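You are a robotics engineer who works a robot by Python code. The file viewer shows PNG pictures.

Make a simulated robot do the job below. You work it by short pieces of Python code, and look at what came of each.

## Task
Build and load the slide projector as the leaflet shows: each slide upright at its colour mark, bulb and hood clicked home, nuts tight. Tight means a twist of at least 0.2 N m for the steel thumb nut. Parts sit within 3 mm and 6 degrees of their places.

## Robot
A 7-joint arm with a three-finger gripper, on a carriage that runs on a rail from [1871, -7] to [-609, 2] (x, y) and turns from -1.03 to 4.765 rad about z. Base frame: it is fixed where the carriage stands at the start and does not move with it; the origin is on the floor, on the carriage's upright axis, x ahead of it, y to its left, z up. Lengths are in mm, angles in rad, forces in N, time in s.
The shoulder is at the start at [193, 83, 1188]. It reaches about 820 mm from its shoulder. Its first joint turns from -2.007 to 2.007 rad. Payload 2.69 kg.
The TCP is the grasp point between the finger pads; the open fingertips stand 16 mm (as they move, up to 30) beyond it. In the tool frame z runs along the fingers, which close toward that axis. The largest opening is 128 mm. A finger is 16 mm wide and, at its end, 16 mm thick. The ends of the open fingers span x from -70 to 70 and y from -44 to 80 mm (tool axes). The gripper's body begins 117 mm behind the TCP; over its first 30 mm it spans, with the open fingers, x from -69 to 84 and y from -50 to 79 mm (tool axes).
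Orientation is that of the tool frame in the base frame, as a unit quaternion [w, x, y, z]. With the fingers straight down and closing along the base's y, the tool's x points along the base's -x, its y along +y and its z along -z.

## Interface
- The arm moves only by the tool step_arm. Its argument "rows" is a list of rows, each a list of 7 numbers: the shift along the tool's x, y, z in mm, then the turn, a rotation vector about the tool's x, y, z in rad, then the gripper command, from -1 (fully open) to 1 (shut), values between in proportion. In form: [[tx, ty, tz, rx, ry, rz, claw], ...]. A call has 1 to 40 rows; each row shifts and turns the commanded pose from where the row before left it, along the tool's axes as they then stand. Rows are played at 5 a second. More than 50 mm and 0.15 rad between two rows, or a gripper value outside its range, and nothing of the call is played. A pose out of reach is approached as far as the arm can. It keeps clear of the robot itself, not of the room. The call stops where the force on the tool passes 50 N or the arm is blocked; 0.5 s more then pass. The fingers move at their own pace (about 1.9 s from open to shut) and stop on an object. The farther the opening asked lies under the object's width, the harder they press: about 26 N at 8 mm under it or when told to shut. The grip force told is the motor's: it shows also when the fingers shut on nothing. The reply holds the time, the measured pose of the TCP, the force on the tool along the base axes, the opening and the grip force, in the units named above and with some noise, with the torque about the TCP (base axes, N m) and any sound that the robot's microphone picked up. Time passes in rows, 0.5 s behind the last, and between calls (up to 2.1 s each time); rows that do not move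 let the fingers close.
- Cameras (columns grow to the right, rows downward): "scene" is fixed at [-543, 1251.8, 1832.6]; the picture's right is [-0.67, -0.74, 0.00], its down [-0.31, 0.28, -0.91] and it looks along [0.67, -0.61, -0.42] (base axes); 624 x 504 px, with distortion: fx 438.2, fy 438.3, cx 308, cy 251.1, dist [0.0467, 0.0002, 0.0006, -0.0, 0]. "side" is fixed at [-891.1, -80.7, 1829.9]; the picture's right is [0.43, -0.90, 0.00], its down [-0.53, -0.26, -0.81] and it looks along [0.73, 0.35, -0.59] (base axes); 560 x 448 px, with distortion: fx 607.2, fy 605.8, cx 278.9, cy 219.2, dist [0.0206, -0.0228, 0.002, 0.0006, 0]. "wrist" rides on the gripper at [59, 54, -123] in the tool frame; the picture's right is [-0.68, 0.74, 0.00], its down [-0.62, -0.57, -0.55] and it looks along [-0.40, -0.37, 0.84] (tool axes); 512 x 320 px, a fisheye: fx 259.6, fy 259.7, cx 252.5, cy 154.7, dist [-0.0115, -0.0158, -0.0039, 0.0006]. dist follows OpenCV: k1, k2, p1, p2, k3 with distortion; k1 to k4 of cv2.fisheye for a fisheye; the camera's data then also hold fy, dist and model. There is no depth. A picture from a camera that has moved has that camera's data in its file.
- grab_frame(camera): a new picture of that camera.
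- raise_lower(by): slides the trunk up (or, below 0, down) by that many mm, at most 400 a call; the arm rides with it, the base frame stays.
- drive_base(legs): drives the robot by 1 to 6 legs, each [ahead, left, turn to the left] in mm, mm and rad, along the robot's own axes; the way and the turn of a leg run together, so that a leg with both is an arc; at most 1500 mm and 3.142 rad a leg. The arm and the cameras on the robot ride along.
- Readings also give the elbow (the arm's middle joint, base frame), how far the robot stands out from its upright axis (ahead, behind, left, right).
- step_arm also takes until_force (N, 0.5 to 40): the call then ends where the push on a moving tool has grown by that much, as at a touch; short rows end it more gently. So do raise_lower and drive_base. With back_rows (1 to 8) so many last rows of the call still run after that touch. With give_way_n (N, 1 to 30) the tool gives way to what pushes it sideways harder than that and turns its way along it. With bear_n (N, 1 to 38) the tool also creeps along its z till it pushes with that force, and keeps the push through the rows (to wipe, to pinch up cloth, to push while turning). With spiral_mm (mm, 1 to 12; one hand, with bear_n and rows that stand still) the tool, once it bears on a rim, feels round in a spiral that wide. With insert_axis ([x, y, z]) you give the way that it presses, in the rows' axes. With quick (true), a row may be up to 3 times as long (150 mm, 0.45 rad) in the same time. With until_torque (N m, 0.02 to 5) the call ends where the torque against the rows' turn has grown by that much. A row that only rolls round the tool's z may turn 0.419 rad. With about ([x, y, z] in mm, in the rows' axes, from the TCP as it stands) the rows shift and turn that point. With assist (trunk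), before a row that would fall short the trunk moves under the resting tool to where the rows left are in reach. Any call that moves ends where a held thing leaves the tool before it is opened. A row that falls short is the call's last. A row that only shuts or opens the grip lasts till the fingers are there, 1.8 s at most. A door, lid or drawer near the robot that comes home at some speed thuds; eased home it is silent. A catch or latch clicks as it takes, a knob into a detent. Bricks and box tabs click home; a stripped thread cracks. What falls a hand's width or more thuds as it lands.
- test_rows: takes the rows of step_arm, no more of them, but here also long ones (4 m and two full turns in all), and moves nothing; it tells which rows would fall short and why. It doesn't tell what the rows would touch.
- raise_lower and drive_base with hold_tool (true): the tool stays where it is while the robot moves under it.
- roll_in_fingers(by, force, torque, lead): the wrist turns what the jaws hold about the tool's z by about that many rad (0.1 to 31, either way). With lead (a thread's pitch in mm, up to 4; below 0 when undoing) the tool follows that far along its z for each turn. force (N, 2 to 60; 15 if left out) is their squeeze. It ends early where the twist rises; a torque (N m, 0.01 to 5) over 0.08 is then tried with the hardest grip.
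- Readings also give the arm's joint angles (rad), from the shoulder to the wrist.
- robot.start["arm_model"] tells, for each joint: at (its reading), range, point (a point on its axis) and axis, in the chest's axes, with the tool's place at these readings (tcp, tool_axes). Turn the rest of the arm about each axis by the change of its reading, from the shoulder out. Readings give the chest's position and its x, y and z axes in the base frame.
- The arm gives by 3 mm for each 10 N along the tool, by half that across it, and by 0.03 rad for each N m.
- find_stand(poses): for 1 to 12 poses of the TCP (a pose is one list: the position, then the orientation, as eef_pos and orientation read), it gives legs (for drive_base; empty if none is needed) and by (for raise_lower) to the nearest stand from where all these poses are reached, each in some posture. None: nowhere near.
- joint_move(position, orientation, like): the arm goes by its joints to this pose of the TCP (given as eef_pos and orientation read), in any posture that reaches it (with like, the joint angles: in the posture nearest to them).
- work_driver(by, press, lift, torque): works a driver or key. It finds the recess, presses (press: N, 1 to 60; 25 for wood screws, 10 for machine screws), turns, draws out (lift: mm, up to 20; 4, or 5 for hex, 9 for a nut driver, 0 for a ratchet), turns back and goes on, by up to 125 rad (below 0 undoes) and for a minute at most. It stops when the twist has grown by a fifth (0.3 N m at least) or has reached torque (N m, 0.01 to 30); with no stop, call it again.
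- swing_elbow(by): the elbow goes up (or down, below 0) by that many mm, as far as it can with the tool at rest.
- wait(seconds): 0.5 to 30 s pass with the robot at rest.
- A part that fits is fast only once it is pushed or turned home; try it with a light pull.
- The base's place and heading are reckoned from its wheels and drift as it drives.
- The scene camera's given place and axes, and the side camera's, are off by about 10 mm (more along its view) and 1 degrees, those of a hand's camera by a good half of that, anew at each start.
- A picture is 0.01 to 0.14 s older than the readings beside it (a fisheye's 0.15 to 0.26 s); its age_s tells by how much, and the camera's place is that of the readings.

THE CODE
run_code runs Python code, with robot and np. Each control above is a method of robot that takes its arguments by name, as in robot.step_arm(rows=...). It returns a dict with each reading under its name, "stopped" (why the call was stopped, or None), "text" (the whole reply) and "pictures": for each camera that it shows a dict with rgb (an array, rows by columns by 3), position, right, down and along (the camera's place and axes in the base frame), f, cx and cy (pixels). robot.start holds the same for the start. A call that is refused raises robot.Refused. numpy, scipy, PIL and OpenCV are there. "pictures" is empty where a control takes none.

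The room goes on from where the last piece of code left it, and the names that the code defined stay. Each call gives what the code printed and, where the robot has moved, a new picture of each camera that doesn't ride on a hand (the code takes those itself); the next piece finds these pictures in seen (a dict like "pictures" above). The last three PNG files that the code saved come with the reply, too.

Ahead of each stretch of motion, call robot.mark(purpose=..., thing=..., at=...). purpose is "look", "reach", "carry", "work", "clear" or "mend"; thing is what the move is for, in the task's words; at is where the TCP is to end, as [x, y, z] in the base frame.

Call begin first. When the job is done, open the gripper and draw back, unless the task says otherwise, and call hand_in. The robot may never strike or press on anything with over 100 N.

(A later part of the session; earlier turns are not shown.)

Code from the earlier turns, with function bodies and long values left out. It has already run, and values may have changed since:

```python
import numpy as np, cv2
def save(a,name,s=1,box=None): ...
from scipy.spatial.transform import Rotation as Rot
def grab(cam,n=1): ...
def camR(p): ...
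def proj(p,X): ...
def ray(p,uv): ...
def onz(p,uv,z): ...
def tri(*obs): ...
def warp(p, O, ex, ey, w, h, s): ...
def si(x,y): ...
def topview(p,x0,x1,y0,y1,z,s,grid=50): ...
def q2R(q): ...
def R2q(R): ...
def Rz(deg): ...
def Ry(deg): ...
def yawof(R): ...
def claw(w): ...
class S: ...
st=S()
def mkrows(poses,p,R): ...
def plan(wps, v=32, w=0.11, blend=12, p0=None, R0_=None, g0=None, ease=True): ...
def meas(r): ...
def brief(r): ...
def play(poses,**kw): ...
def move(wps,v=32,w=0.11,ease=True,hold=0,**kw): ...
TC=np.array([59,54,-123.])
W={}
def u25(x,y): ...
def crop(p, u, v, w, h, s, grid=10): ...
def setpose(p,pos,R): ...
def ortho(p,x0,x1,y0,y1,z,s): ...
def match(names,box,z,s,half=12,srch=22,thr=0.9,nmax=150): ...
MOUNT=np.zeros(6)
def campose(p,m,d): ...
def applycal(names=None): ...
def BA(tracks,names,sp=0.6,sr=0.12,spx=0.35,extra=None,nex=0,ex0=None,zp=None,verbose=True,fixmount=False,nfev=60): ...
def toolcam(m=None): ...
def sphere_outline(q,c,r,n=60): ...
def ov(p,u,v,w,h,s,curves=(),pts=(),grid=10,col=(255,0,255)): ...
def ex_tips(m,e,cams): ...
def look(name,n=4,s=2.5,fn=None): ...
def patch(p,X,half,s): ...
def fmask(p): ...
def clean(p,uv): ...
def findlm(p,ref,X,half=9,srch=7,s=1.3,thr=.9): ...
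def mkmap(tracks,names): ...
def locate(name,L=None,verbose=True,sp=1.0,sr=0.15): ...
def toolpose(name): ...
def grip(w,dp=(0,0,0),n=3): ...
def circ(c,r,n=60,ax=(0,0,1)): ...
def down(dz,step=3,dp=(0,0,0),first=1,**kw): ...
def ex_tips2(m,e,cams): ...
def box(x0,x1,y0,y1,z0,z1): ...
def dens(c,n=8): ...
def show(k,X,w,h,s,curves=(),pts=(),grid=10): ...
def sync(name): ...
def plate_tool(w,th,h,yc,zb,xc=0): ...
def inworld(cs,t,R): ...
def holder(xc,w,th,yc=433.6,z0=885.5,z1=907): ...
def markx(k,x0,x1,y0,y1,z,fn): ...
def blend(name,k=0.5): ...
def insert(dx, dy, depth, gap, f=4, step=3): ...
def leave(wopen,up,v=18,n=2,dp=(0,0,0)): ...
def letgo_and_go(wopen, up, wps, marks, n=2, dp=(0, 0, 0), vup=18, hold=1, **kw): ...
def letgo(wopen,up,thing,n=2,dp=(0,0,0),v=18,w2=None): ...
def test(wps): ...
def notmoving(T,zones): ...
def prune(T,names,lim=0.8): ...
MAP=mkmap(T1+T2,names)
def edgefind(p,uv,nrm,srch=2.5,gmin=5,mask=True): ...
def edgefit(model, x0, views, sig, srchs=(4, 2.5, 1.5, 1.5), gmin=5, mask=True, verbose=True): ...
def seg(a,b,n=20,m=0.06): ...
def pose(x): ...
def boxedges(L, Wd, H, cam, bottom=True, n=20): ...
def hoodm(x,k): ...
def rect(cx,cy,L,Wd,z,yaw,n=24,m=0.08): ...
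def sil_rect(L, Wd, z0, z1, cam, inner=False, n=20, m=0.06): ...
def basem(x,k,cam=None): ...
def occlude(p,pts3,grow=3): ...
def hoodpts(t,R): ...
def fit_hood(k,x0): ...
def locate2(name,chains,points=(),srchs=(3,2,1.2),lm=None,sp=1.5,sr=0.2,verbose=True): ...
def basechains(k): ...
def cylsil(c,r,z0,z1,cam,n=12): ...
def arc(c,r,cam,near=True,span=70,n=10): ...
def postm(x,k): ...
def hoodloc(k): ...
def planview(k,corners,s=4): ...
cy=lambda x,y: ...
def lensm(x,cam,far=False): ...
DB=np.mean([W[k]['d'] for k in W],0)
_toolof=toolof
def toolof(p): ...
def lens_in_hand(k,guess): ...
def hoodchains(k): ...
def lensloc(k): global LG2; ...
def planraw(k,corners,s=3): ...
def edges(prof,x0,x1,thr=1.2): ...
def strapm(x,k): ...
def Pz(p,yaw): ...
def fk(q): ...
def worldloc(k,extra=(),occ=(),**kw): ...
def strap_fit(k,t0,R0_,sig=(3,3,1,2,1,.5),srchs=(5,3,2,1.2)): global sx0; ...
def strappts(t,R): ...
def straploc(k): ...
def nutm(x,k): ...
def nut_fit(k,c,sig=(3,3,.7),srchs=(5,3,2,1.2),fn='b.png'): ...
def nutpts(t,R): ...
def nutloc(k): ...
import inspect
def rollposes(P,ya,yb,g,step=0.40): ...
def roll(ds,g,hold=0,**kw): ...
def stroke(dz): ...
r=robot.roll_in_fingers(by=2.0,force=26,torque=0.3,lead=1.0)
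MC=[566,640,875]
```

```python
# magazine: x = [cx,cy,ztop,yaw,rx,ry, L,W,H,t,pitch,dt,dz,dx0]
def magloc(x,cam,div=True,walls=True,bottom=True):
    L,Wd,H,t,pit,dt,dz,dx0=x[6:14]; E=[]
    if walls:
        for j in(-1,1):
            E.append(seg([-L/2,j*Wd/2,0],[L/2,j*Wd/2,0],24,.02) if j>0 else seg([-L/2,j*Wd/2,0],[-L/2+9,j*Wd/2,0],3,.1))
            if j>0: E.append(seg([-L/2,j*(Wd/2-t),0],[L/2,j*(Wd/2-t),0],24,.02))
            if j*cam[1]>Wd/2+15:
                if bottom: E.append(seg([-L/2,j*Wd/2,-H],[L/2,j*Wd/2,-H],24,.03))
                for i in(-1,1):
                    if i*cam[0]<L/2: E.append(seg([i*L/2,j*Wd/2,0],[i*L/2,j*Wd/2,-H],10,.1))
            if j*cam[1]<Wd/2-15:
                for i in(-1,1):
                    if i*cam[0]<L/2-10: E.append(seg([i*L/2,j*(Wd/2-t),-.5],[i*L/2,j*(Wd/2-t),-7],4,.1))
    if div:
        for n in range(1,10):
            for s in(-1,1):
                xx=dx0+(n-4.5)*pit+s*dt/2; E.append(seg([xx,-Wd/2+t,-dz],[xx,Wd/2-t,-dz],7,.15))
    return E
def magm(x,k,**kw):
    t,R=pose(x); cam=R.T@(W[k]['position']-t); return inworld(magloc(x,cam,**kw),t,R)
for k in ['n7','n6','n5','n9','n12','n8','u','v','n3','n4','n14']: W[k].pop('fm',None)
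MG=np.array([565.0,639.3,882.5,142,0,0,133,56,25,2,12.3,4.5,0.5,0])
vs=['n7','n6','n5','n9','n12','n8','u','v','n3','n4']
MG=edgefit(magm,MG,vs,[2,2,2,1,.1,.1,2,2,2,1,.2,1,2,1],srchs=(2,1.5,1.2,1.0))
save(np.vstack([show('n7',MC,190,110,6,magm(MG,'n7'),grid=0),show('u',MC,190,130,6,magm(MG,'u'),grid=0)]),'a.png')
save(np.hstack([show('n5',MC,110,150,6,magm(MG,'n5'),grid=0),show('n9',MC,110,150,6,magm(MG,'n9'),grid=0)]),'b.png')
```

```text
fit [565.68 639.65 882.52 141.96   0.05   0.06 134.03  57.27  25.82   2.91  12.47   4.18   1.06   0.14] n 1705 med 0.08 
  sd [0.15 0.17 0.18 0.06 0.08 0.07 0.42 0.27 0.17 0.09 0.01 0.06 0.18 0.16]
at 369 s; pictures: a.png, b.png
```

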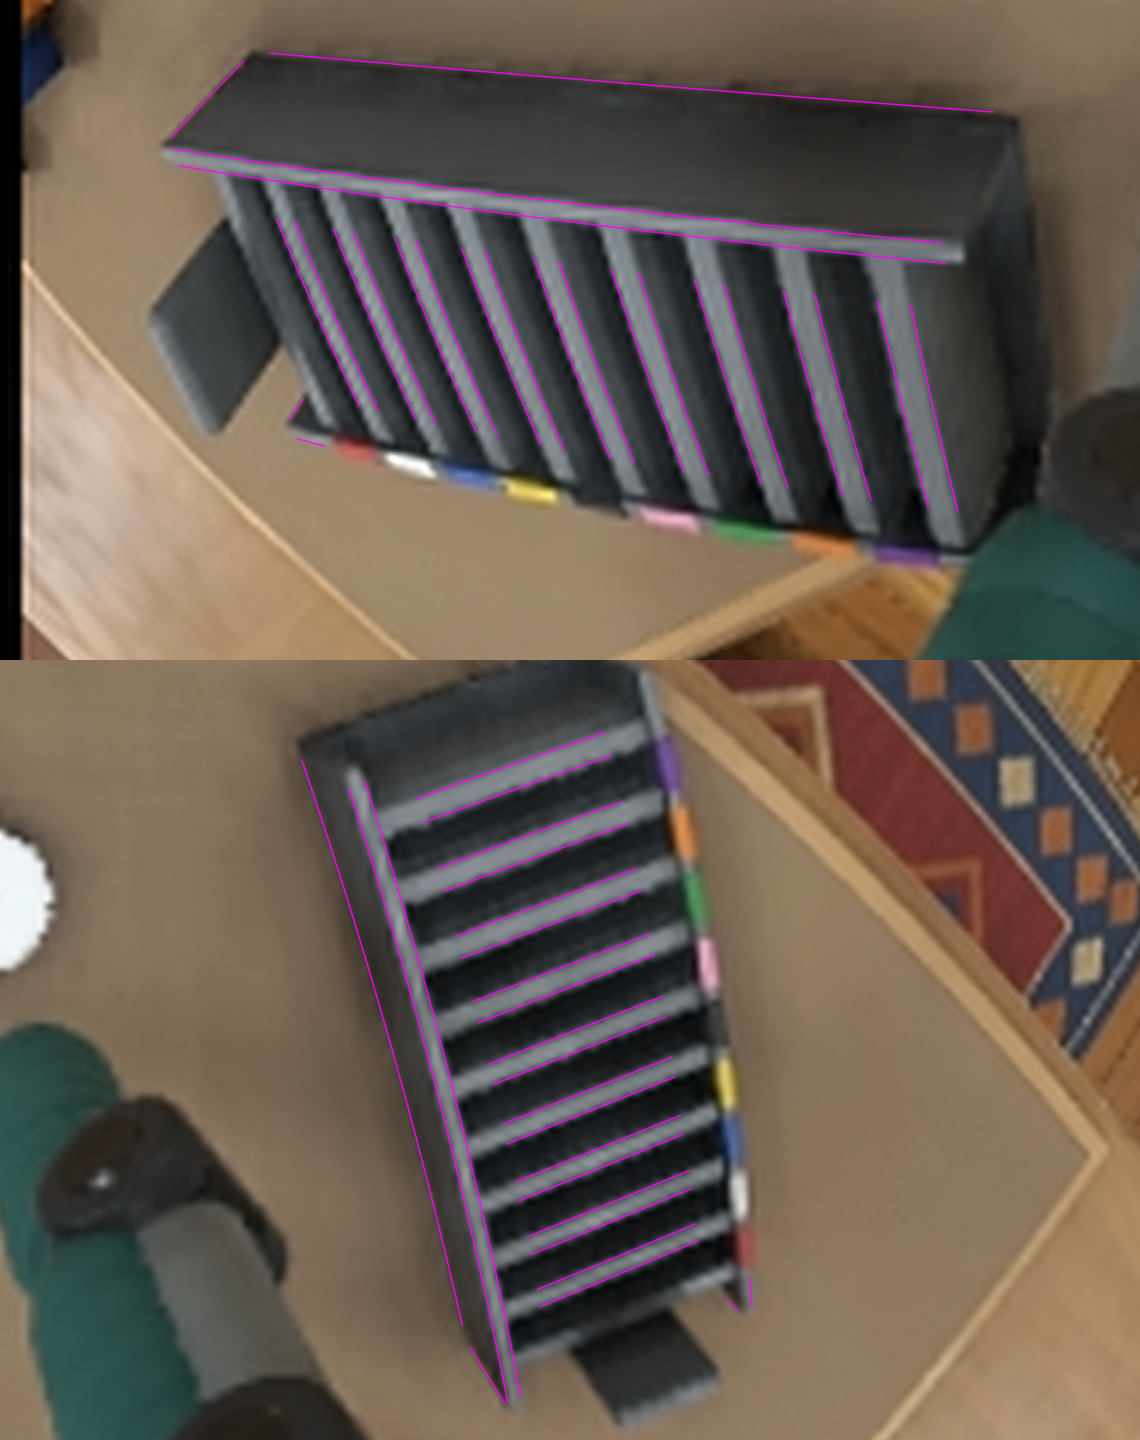

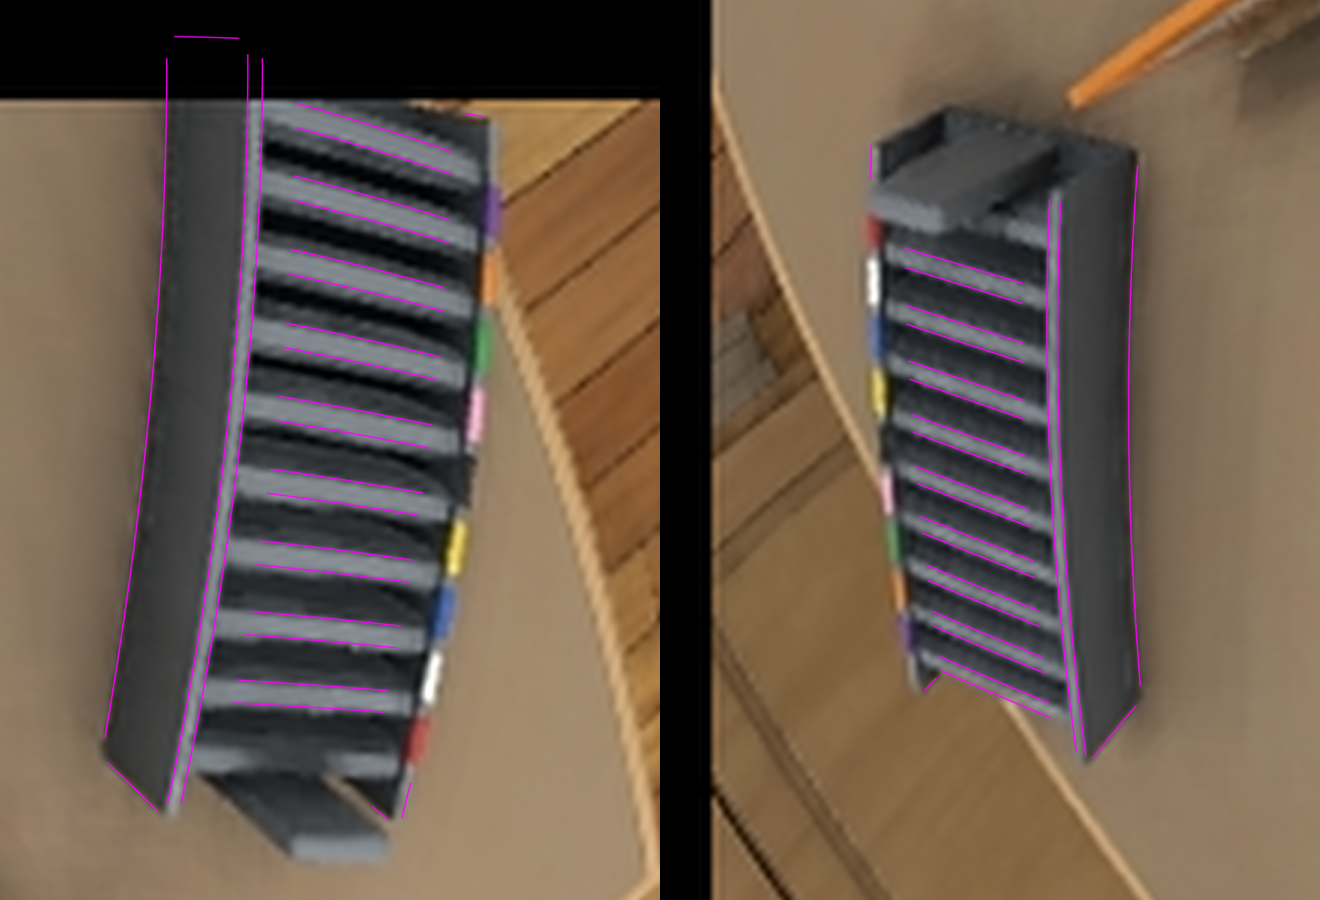

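```python
FC=np.array([433.44,322.48,887.3]); FY=-0.44
rr=(57+16)/1.5; off=0.25*rr
def az(a): return np.array([np.cos(np.radians(a)),np.sin(np.radians(a)),0])
PK=np.array([MG[0],MG[1],893.4])-off*az(MG[3]+90); PL=np.array([FC[0],FC[1],924.0])-off*az(FY+90)
print(PK,PL)
test([(st.p+[0,0,30],Ry(70)),(PK+[0,0,60],Ry(142)),(PK,Ry(142)),(PK+[0,0,130],Ry(142)),([520,450,1030],Ry(70)),(PL+[0,0,100],Ry(0)),(PL,Ry(0))])
test([(st.p+[0,0,30],Ry(70)),([693,518,1000],Ry(90)),([693,518,925],Ry(90)),([693,329,925],Ry(90)),([609,329,925],Ry(90)),([483,322,1000],Ry(90)),([483,322,950],Ry(90)),([384,322,950],Ry(90))])
for ps in ([Pz(PK,142),Pz(PL,0),Pz(PL+[0,0,100],0)],[Pz(PK,142),Pz(PL,0),Pz([693,518,925],90),Pz([693,329,925],90),Pz([483,322,950],90),Pz([384,322,950],90),Pz([483,322,1020],90)]):
    r=robot.find_stand(poses=ps); print(r['text'])
```

```text
[573.18 649.24 893.4 ] [433.35 310.31 924.  ]
every row is in reach
every row is in reach
legs: [[0.0, 0.0, 0.262]]
by: 0.0
legs: [[0.0, 0.0, 0.262]]
by: 0.0
at 369 s; pictures: scene, side
```

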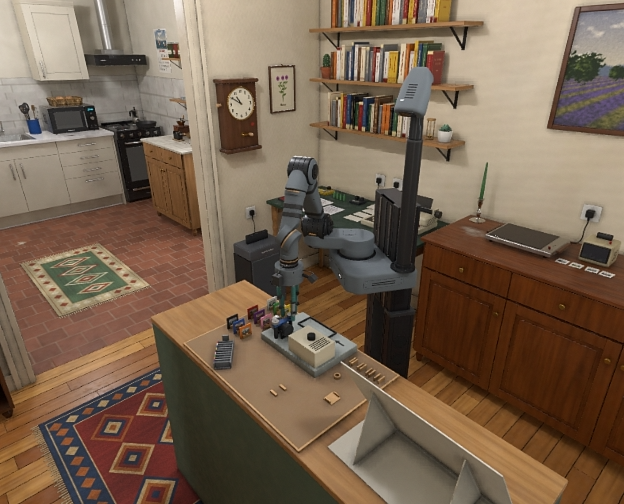

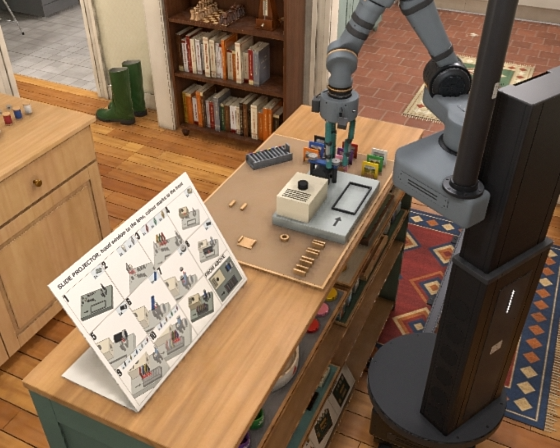

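```python
am=robot.start['arm_model']; print(am)
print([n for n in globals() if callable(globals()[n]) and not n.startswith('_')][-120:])
for dy in (0,-20,-40,-60):
    print(dy,end=' '); test([(st.p+[0,0,30],Ry(70)),(PL+[0,dy,100],Ry(0)),(PL+[0,dy,0],Ry(0))])
    print(dy,end=' '); test([(st.p+[0,0,30],Ry(70)),([483,322+dy,1000],Ry(90)),([483,322+dy,950],Ry(90))])
```

```text
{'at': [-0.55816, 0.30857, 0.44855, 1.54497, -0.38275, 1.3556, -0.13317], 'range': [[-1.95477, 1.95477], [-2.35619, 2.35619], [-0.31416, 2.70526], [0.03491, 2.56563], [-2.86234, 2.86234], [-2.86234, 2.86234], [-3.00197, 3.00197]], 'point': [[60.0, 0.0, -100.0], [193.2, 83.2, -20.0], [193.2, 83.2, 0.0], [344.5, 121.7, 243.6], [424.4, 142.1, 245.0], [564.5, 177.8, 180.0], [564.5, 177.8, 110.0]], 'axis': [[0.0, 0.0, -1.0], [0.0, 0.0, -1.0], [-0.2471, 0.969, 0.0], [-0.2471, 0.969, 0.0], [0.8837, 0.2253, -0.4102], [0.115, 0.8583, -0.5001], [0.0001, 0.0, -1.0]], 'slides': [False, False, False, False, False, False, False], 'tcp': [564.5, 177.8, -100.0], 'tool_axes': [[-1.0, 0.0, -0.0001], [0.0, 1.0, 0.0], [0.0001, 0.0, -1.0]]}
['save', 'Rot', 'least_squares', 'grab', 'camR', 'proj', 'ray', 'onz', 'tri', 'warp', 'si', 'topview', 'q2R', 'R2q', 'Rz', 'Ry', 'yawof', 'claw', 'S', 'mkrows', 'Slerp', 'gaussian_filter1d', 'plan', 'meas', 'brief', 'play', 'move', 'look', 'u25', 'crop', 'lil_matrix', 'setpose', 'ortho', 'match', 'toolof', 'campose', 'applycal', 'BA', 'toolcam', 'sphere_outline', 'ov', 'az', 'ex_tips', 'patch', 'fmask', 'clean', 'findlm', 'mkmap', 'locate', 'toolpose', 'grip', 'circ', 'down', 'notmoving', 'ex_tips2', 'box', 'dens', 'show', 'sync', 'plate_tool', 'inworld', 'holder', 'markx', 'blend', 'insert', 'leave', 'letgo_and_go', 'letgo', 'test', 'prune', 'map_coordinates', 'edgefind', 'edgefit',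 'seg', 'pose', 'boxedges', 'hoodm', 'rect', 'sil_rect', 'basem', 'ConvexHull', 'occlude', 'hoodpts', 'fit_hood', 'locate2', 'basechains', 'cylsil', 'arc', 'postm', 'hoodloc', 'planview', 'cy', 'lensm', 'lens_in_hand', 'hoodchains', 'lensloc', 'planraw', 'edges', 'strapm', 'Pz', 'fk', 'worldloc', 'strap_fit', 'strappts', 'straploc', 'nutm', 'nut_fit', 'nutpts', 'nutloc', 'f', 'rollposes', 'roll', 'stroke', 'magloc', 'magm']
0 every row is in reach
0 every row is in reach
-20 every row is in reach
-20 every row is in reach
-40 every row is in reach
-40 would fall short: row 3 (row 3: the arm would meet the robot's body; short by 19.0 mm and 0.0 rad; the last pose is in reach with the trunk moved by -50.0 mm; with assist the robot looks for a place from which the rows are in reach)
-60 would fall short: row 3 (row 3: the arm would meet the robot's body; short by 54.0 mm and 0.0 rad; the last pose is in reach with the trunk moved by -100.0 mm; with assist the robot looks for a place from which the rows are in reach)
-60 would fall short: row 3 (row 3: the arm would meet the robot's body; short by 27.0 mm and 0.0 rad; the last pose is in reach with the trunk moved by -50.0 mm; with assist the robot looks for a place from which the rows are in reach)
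at 369 s; pictures: scene, side
```

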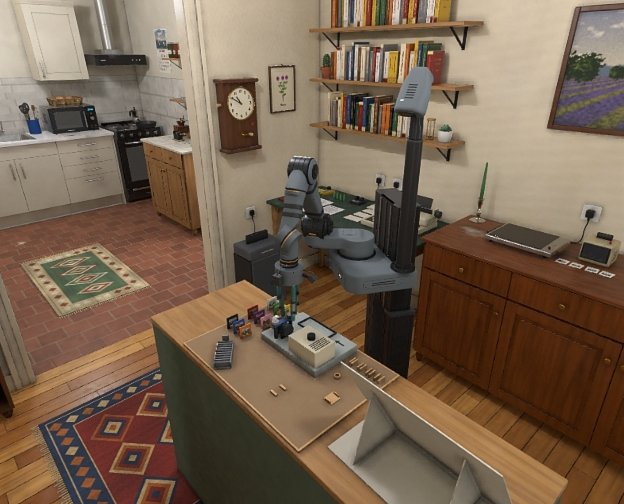

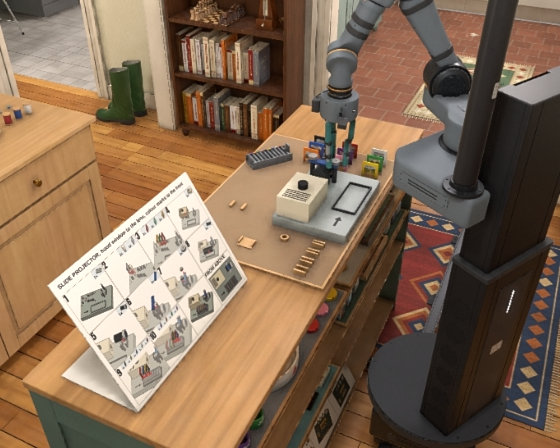

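```python
PK[2]=894.3
robot.mark(purpose='reach',thing='magazine',at=list(map(float,PK)))
P0=st.p.copy()
r=move([(P0+[0,0,28],Ry(70),claw(42),18),([522,510,1005],Ry(100),claw(75)),(PK+[0,0,62],Ry(142),claw(102)),(PK+[0,0,24],Ry(142),claw(102),20)],v=34,w=0.13,hold=2)
look('m1',fn='a.png'); locate('m1')
W['m1'].pop('fm',None); x=edgefit(magm,MG,['m1'],[2,2,2,1,.1,.1]+[.01]*8,srchs=(3,2,1.2,1.0)); t,R=toolpose('m1'); print('mag centre in tool',R.T@(x[:3]-t),'yaw rel',x[3]-yawof(R))
save(show('m1',MC,260,220,4,magm(x,'m1'),grid=0),'b.png')
```

```text
t 372.2 p [571.5 648.4 920.6] err [-1.68 -0.84  2.3 ] yaw 142.4 rerr(deg) [0.07 0.22 0.44] F [0.5, -1.0, 0.0] T [0.01, 0.01, 0.02] w 102.1 gf 0.0 | stopped: None
   >> mean force: [-0.08, -0.2, -0.28]
   >> joints allow a turn about the tool's z of: [4.189, -1.745]
locate m1 17 med px 0.45 d [ 0.66 -0.57  0.64  0.03  0.13  0.09] sd [0.14 0.21 0.43] 
   TCP [572.95 649.86 919.6 ] -cmd [-0.23  0.62  1.3 ] rot-cmd [0.11 0.22 0.53]
fit [565.73 640.58 881.74 141.84   0.05   0.09 134.03  57.27  25.82   2.91  12.48   4.18   1.06   0.14] n 163 med 0.11 
  sd [0.08 0.11 0.27 0.09 0.09 0.1  0.01 0.01 0.01 0.01 0.01 0.01 0.01 0.01]
mag centre in tool [ 0.07 11.73 37.87] yaw rel -0.6880427314925157
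at 372 s; pictures: scene, side, a.png, b.png
```

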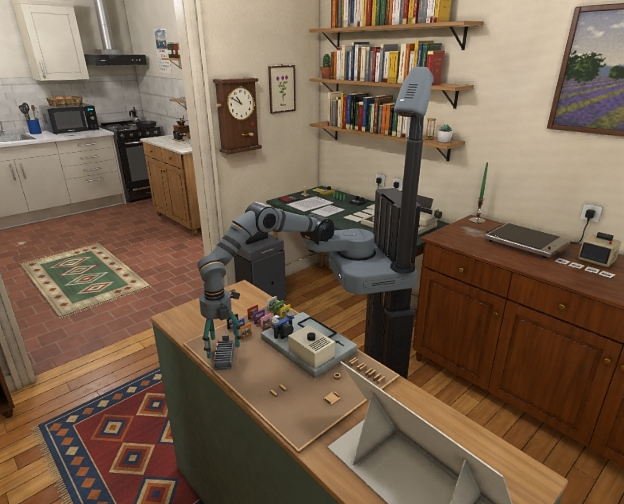

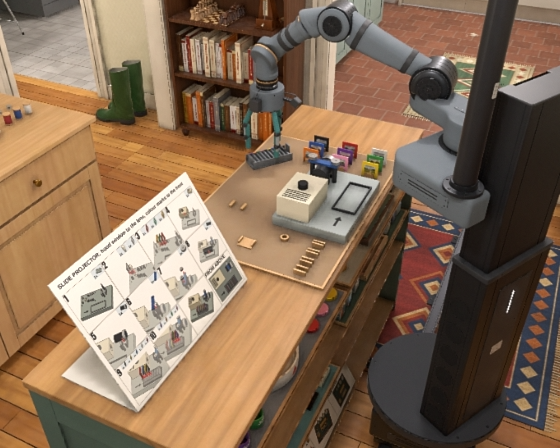

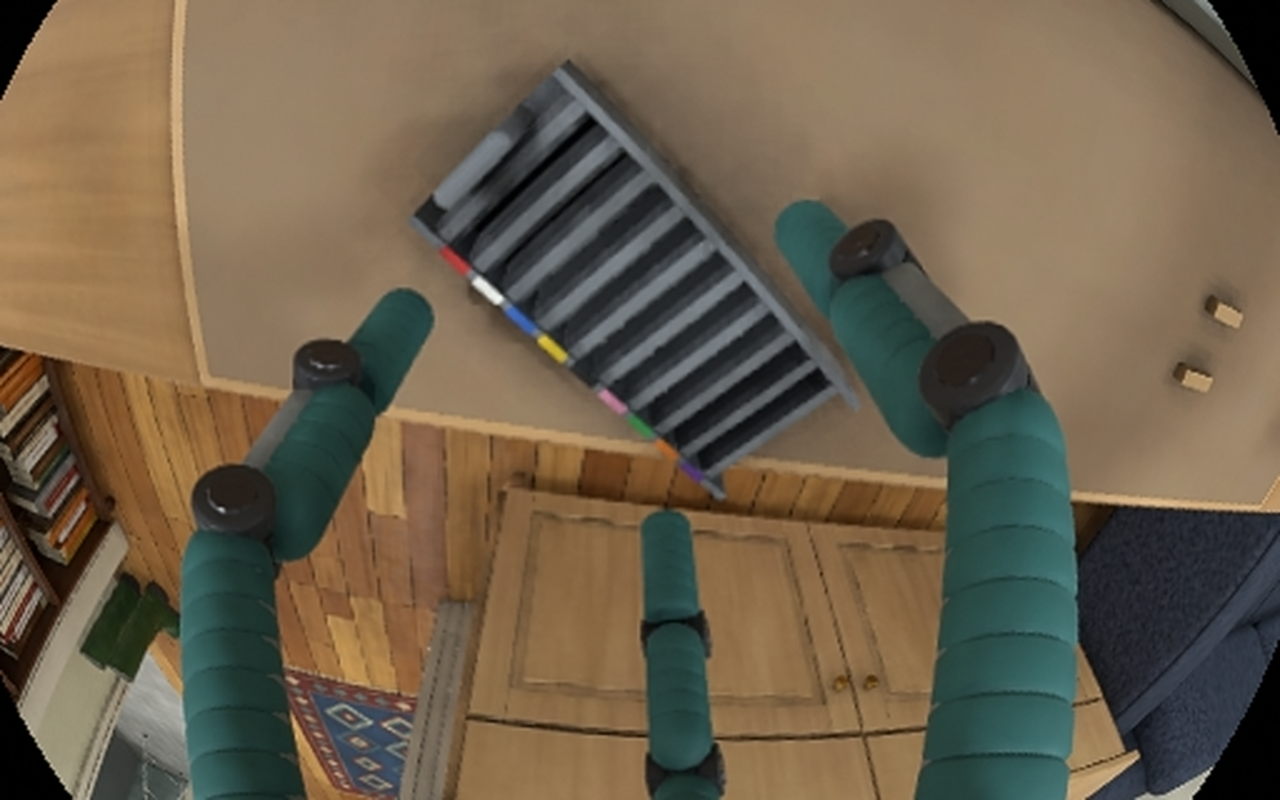

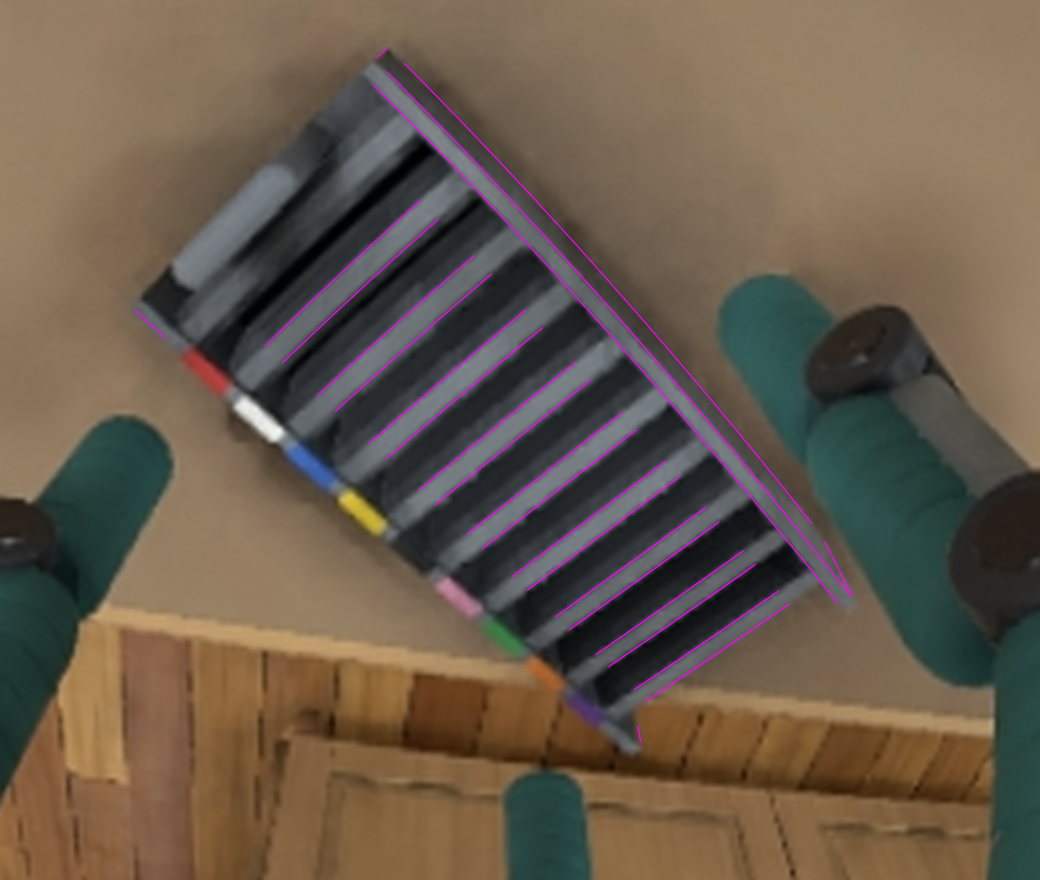

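```python
def bright(im,g=0.5,lo=0,hi=160): return (255*np.clip((im.astype(float)-lo)/(hi-lo),0,1)**g).astype(np.uint8)
save(bright(show('m1',[590,620,875],130,130,8,grid=0),0.7,10,140),'c.png')
r=move([(st.p+[0.2,0.2,-25.2],Ry(141.7),claw(96),12)],hold=0)
r=grip(60,n=4)
look('m2',fn='a.png'); locate('m2')
t,R=toolpose('m2'); x0=MG.copy(); x0[:3]=x[:3]; x2=edgefit(magm,x0,['m2'],[2,2,2,1,.3,.3]+[.01]*8,srchs=(3,2,1.2,1.0)); print('mag centre in tool',R.T@(x2[:3]-t),'yaw rel',x2[3]-yawof(R))
save(show('m2',MC,280,240,4,magm(x2,'m2'),grid=0),'b.png')
```

```text
t 373.6 p [570.8 649.5 894.8] err [-2.58  0.06  1.7 ] yaw 141.9 rerr(deg) [0.08 0.22 0.23] F [-0.2, 0.2, 0.9] T [-0.03, 0.03, 0.01] w 96.0 gf 0.0 | stopped: None
   >> joints allow a turn about the tool's z of: [4.189, -1.745]
t 375.2 p [570.9 649.4 894.8] err [-2.48 -0.04  1.7 ] yaw 141.9 rerr(deg) [0.04 0.11 0.23] F [-0.1, -1.4, 0.9] T [-0.03, 0.02, 0.02] w 81.5 gf 25.8 | stopped: None
   >> mean force: [0.47, -0.06, 0.28]
   >> joints allow a turn about the tool's z of: [4.189, -1.745]
locate m2 10 med px 0.27 d [ 1.01  1.61  0.13 -0.04  0.04  0.12] sd [0.1  0.23 0.42] 
   TCP [572.13 651.06 894.29] -cmd [-1.24  1.62  1.19] rot-cmd [0.05 0.12 0.42]
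fit [565.9  640.53 881.73 141.66   0.09   0.11 134.03  57.27  25.82   2.91  12.48   4.18   1.06   0.14] n 132 med 0.09 
  sd [0.09 0.11 0.24 0.12 0.2  0.22 0.01 0.01 0.01 0.01 0.01 0.01 0.01 0.01]
mag centre in tool [ 1.57 12.13 12.57] yaw rel -0.46204581821606894
at 375 s; pictures: scene, side, c.png, a.png, b.png
```

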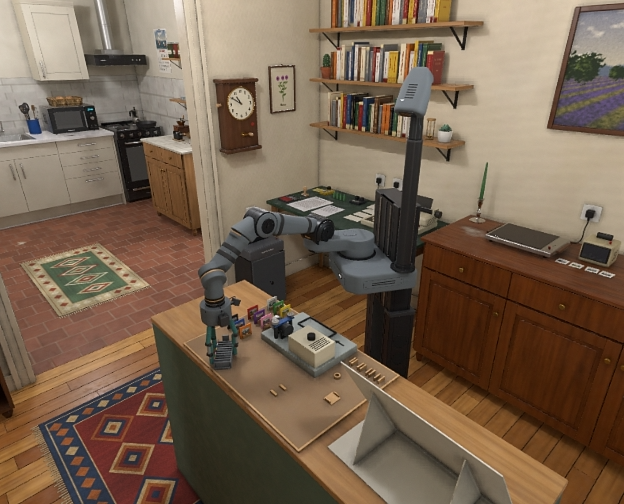

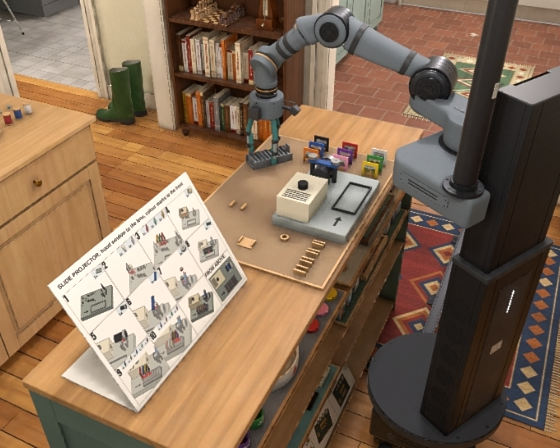

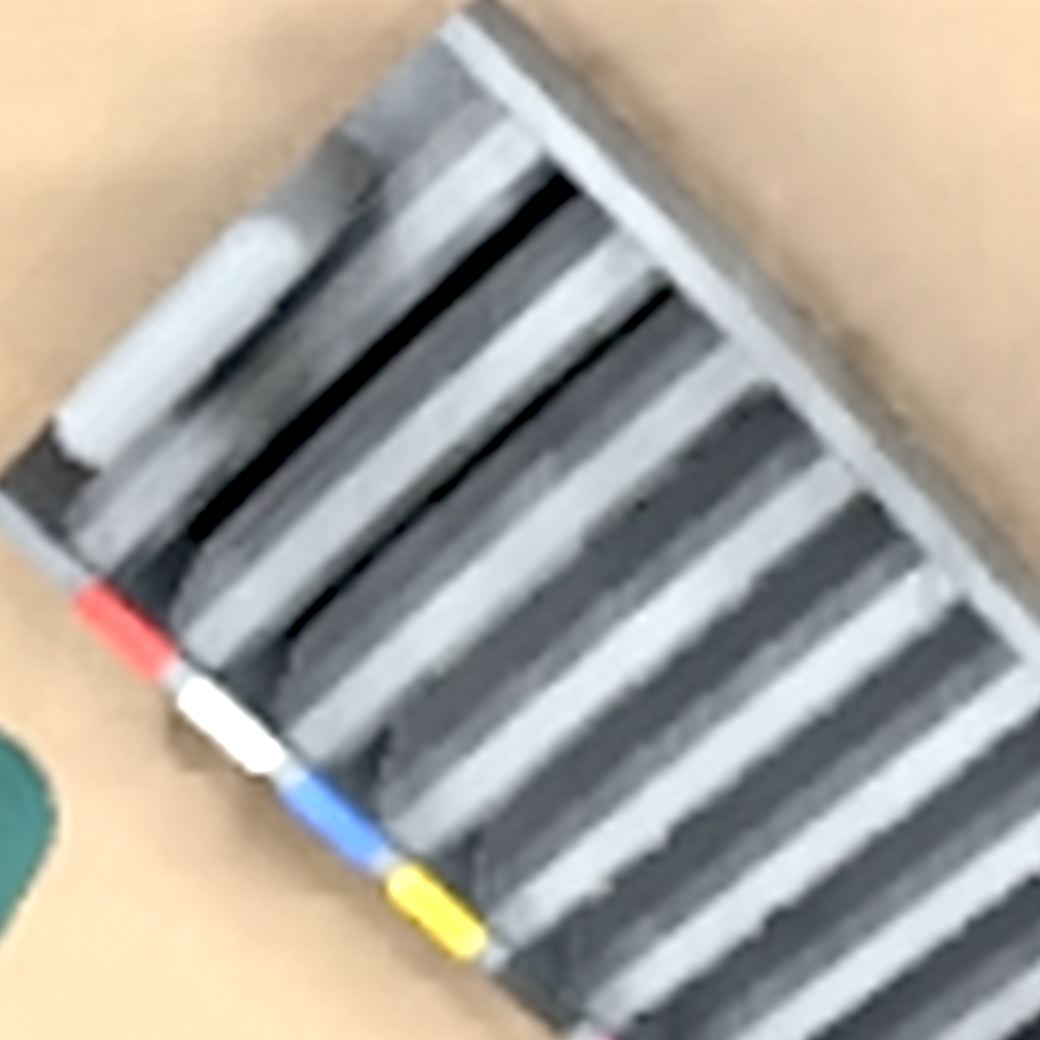

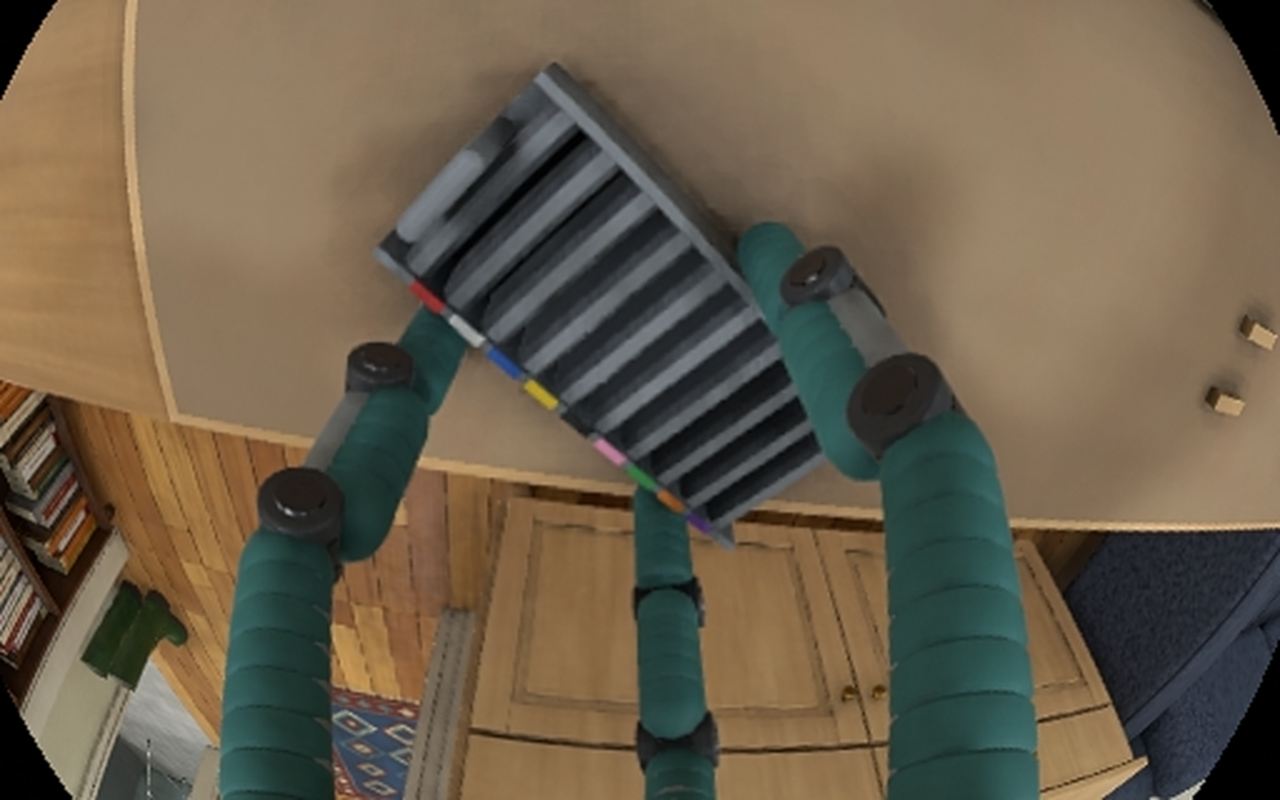

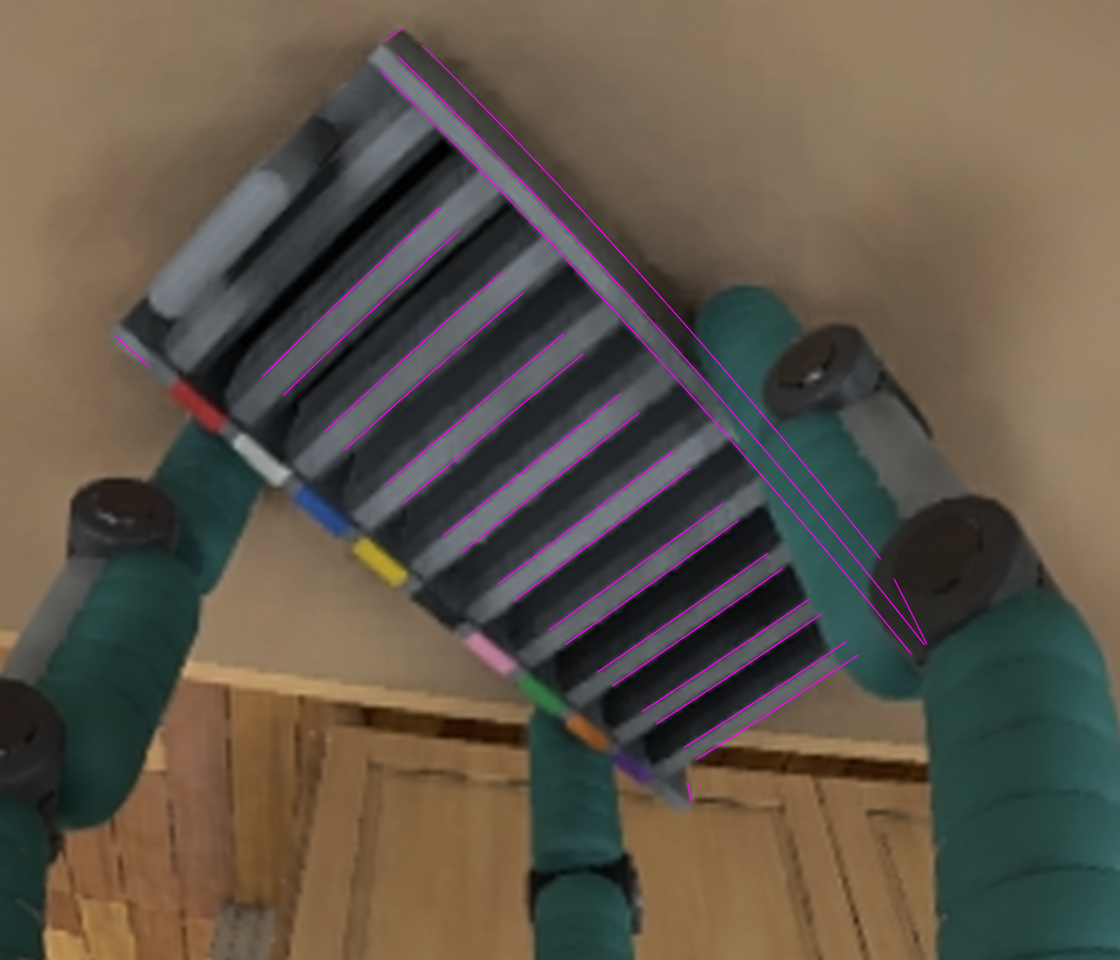

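```python
t,R=toolpose('m2'); MT=R.T@(x2[:3]-t); MR=R.T@pose(x2)[1]
PL=FC+[0,0,25.8]-Ry(0.0)@MT; print(PL)
robot.mark(purpose='carry',thing='magazine',at=list(map(float,PL)))
P0=st.p.copy()
r=move([(P0+[0,0,30],Ry(141),None,16),([556,590,1005],Ry(120),None),([480,420,1020],Ry(45),None),([PL[0],PL[1],1000],Ry(0),None),(PL+[0,0,40],Ry(0),None,22),(PL+[0,0,11],Ry(0),None,12)],v=32,w=0.12,hold=2)
look('m3',fn='a.png')
def magpts(t,R):
    return np.concatenate(inworld(box(-67,67,-28.6,28.6,-25.8,0),t,R))
def mag_in_hand(k):
    t,R=toolpose(k); Rm=R@MR; c=t+R@MT; x0=MG.copy(); x0[:3]=c; x0[3]=np.degrees(np.arctan2(Rm[1,0],Rm[0,0])); x0[4:6]=Rot.from_matrix(Rm@Rz(x0[3]).T).as_rotvec(degrees=True)[:2]; return x0
def magloc2(k):
    x0=mag_in_hand(k); t,R=worldloc(k,occ=[magpts(*pose(x0))],srchs=(4,3,2,1.2),lm=MAP); W[k].pop('fm',None)
    x=edgefit(magm,mag_in_hand(k),[k],[1,1,.5,1,.5,.5]+[.01]*8,srchs=(2,1.2,1.0)); c,Rm=pose(x)
    print('in tool',R.T@(c-t),'bottom centre',c-Rm[:,2]*25.8,'to frame',FC-(c-Rm[:,2]*25.8),'yaw err',FY-x[3])
    save(show(k,c,330,300,3,magm(x,k)+W[k]['ch'],grid=0),'b.png'); return x
x3=magloc2('m3')
```

```text
[435.01 310.35 925.67]
t 381.6 p [434.1 309.5 938.4] err [-0.91 -0.85  1.73] yaw 0.3 rerr(deg) [-0.11  0.11  0.34] F [0.3, 0.1, -0.8] T [0.0, 0.03, -0.01] w 81.5 gf 25.6 | stopped: None
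   >> mean force: [0.24, 0.14, -1.25]
   >> joints allow a turn about the tool's z of: [0.873, -1.396]
locate2 m3 43 14 med 0.27 d [-5.46 -1.86  0.49  0.65 -0.84  0.34] sd [0.23 0.28 0.33 0.07 0.07 0.07] 
   TCP [ 329.12  482.89 1133.55] -cmd [-105.89  172.54  196.88] rot-cmd [136.24  59.82  19.4 ]
fit [ 330.25  479.34 1150.66   48.09   98.1   108.96  134.03   57.27   25.82    2.91   12.47    4.18    1.06    0.14] n 3 med 0.05 
  sd [0.61 0.91 0.45 0.6  0.49 0.49 0.01 0.01 0.01 0.01 0.01 0.01 0.01 0.01]
in tool [ 1.52 12.12 12.55] bottom centre [ 319.7   488.84 1172.2 ] to frame [ 113.74 -166.36 -284.9 ] yaw err -48.5305392892382
at 382 s; pictures: scene, side, a.png, b.png
```

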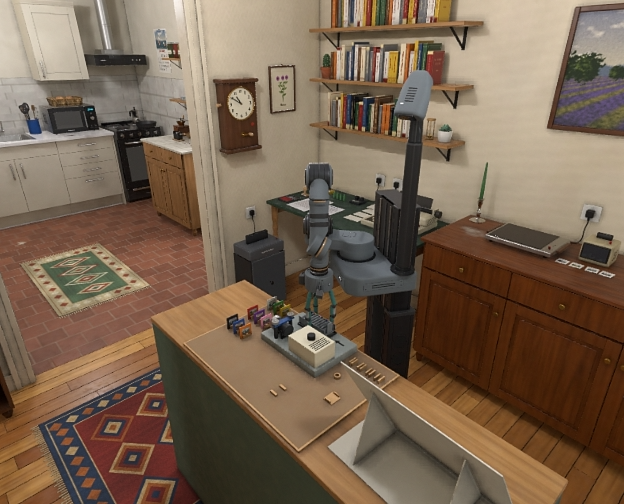

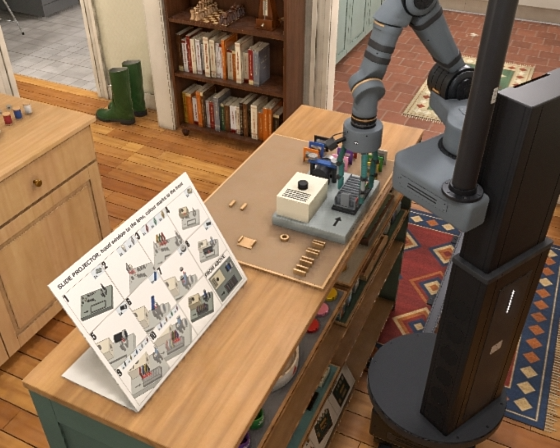

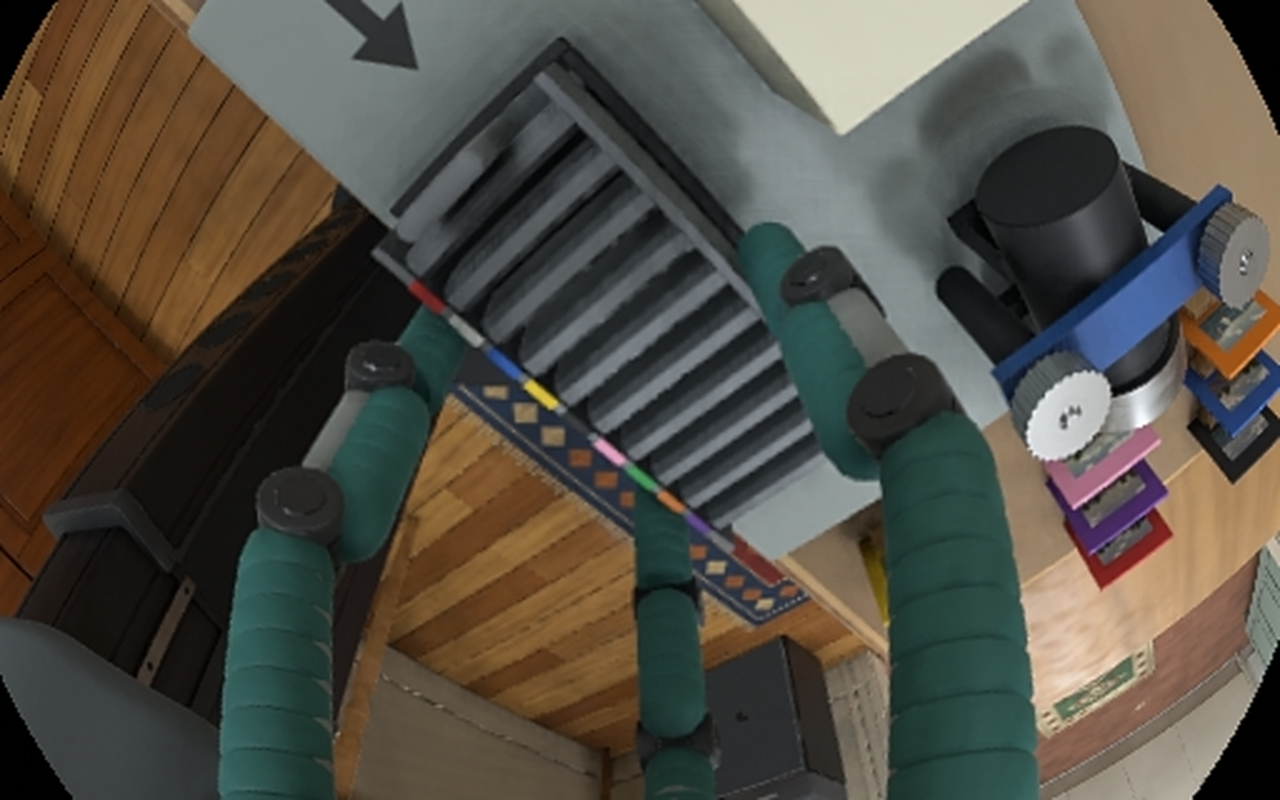

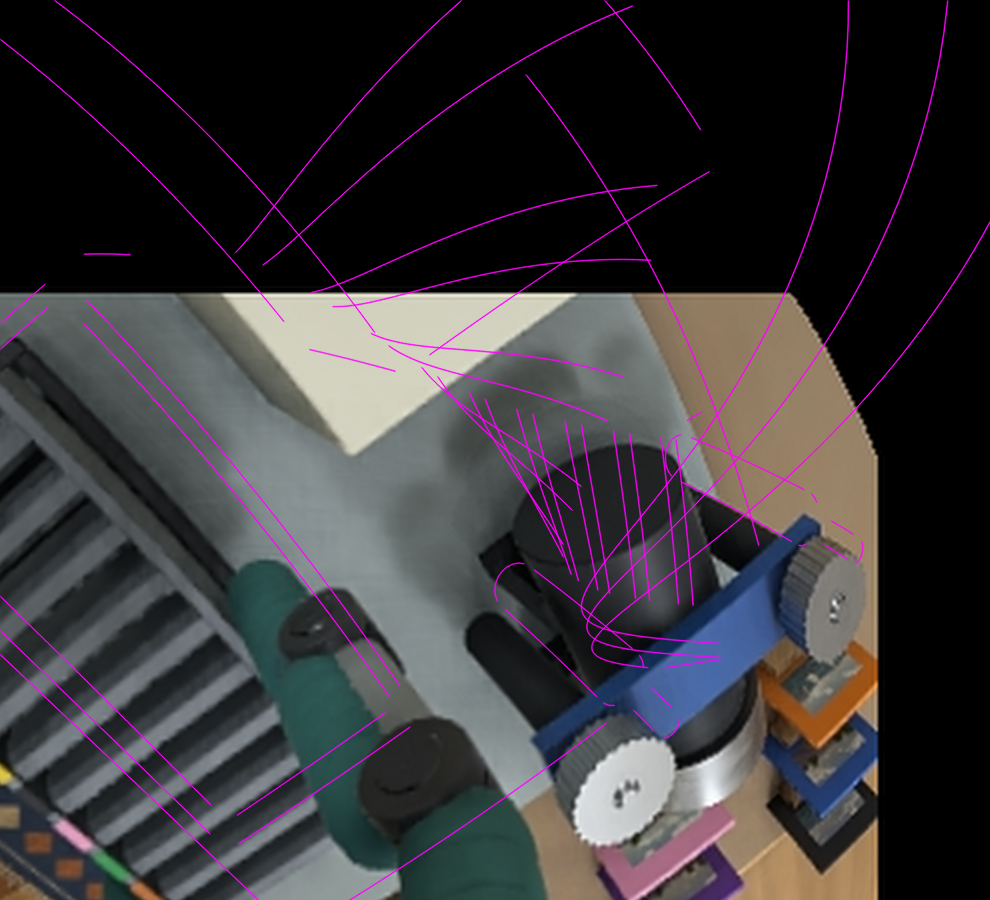

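```python
MAGT,MAGR=MT.copy(),MR.copy()
print(MOUNT, W['m3'].keys())
```

```text
[ 6.51  7.46  0.51 -0.37 -0.41  0.18] dict_keys(['position', 'right', 'down', 'along', 'f', 'cx', 'cy', 'fy', 'dist', 'model', 'age_s', 'rgb', 'f32', 'spread', 'tp', 'tR', 'cmd', 'w', 'j', 'pos0', 'R0', 'ch', 'd', 'fm'])
at 382 s; pictures: none, as the robot has not moved
```

```python
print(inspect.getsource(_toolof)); print(TC,DB); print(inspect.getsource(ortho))
cands={'nom':ortho(np.array([[-0.68,0.74,0.0],[-0.62,-0.57,-0.55],[-0.40,-0.37,0.84]]).T),
 'mean':Rot.from_matrix(np.array([W[k]['tR'].T@W[k]['R0'] for k in W if 'tR' in W[k] and 'R0' in W[k]])).mean().as_matrix(),
 'A':W['A']['tR'].T@W['A']['R0']}
for n,M_ in cands.items():
    MR=M_; t,R=toolpose('m2'); pos,Rc=campose(W['m2'],MOUNT,W['m2']['d'])
    print(n,t,Rot.from_matrix(R@W['m2']['cmd'][1].T).as_rotvec(degrees=True),pos-W['m2']['position'],Rot.from_matrix(Rc@camR(W['m2']).T).as_rotvec(degrees=True))
```

```text
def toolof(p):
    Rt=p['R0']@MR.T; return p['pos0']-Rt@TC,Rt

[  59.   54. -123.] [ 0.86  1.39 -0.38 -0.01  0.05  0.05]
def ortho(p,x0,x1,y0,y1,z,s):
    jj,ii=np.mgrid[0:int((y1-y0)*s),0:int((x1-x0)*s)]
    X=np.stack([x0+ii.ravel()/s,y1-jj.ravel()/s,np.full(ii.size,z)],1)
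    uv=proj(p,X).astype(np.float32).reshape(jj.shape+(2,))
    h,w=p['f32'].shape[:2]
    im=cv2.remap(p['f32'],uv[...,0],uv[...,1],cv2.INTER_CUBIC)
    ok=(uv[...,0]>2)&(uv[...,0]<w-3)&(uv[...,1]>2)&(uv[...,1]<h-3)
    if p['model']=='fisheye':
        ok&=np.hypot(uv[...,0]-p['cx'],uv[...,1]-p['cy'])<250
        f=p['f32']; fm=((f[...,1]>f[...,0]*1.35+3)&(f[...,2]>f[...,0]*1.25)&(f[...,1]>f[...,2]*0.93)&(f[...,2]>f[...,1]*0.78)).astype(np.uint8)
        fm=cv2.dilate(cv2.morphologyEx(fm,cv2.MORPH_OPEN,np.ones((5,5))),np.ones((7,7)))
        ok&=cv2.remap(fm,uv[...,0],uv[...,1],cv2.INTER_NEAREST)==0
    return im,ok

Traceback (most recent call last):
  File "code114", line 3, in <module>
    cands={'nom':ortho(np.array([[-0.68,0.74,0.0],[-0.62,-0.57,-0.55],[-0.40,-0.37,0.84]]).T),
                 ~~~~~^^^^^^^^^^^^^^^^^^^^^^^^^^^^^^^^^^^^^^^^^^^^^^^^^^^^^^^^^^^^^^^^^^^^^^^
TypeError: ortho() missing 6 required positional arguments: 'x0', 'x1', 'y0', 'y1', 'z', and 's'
at 382 s; pictures: none, as the robot has not moved
```

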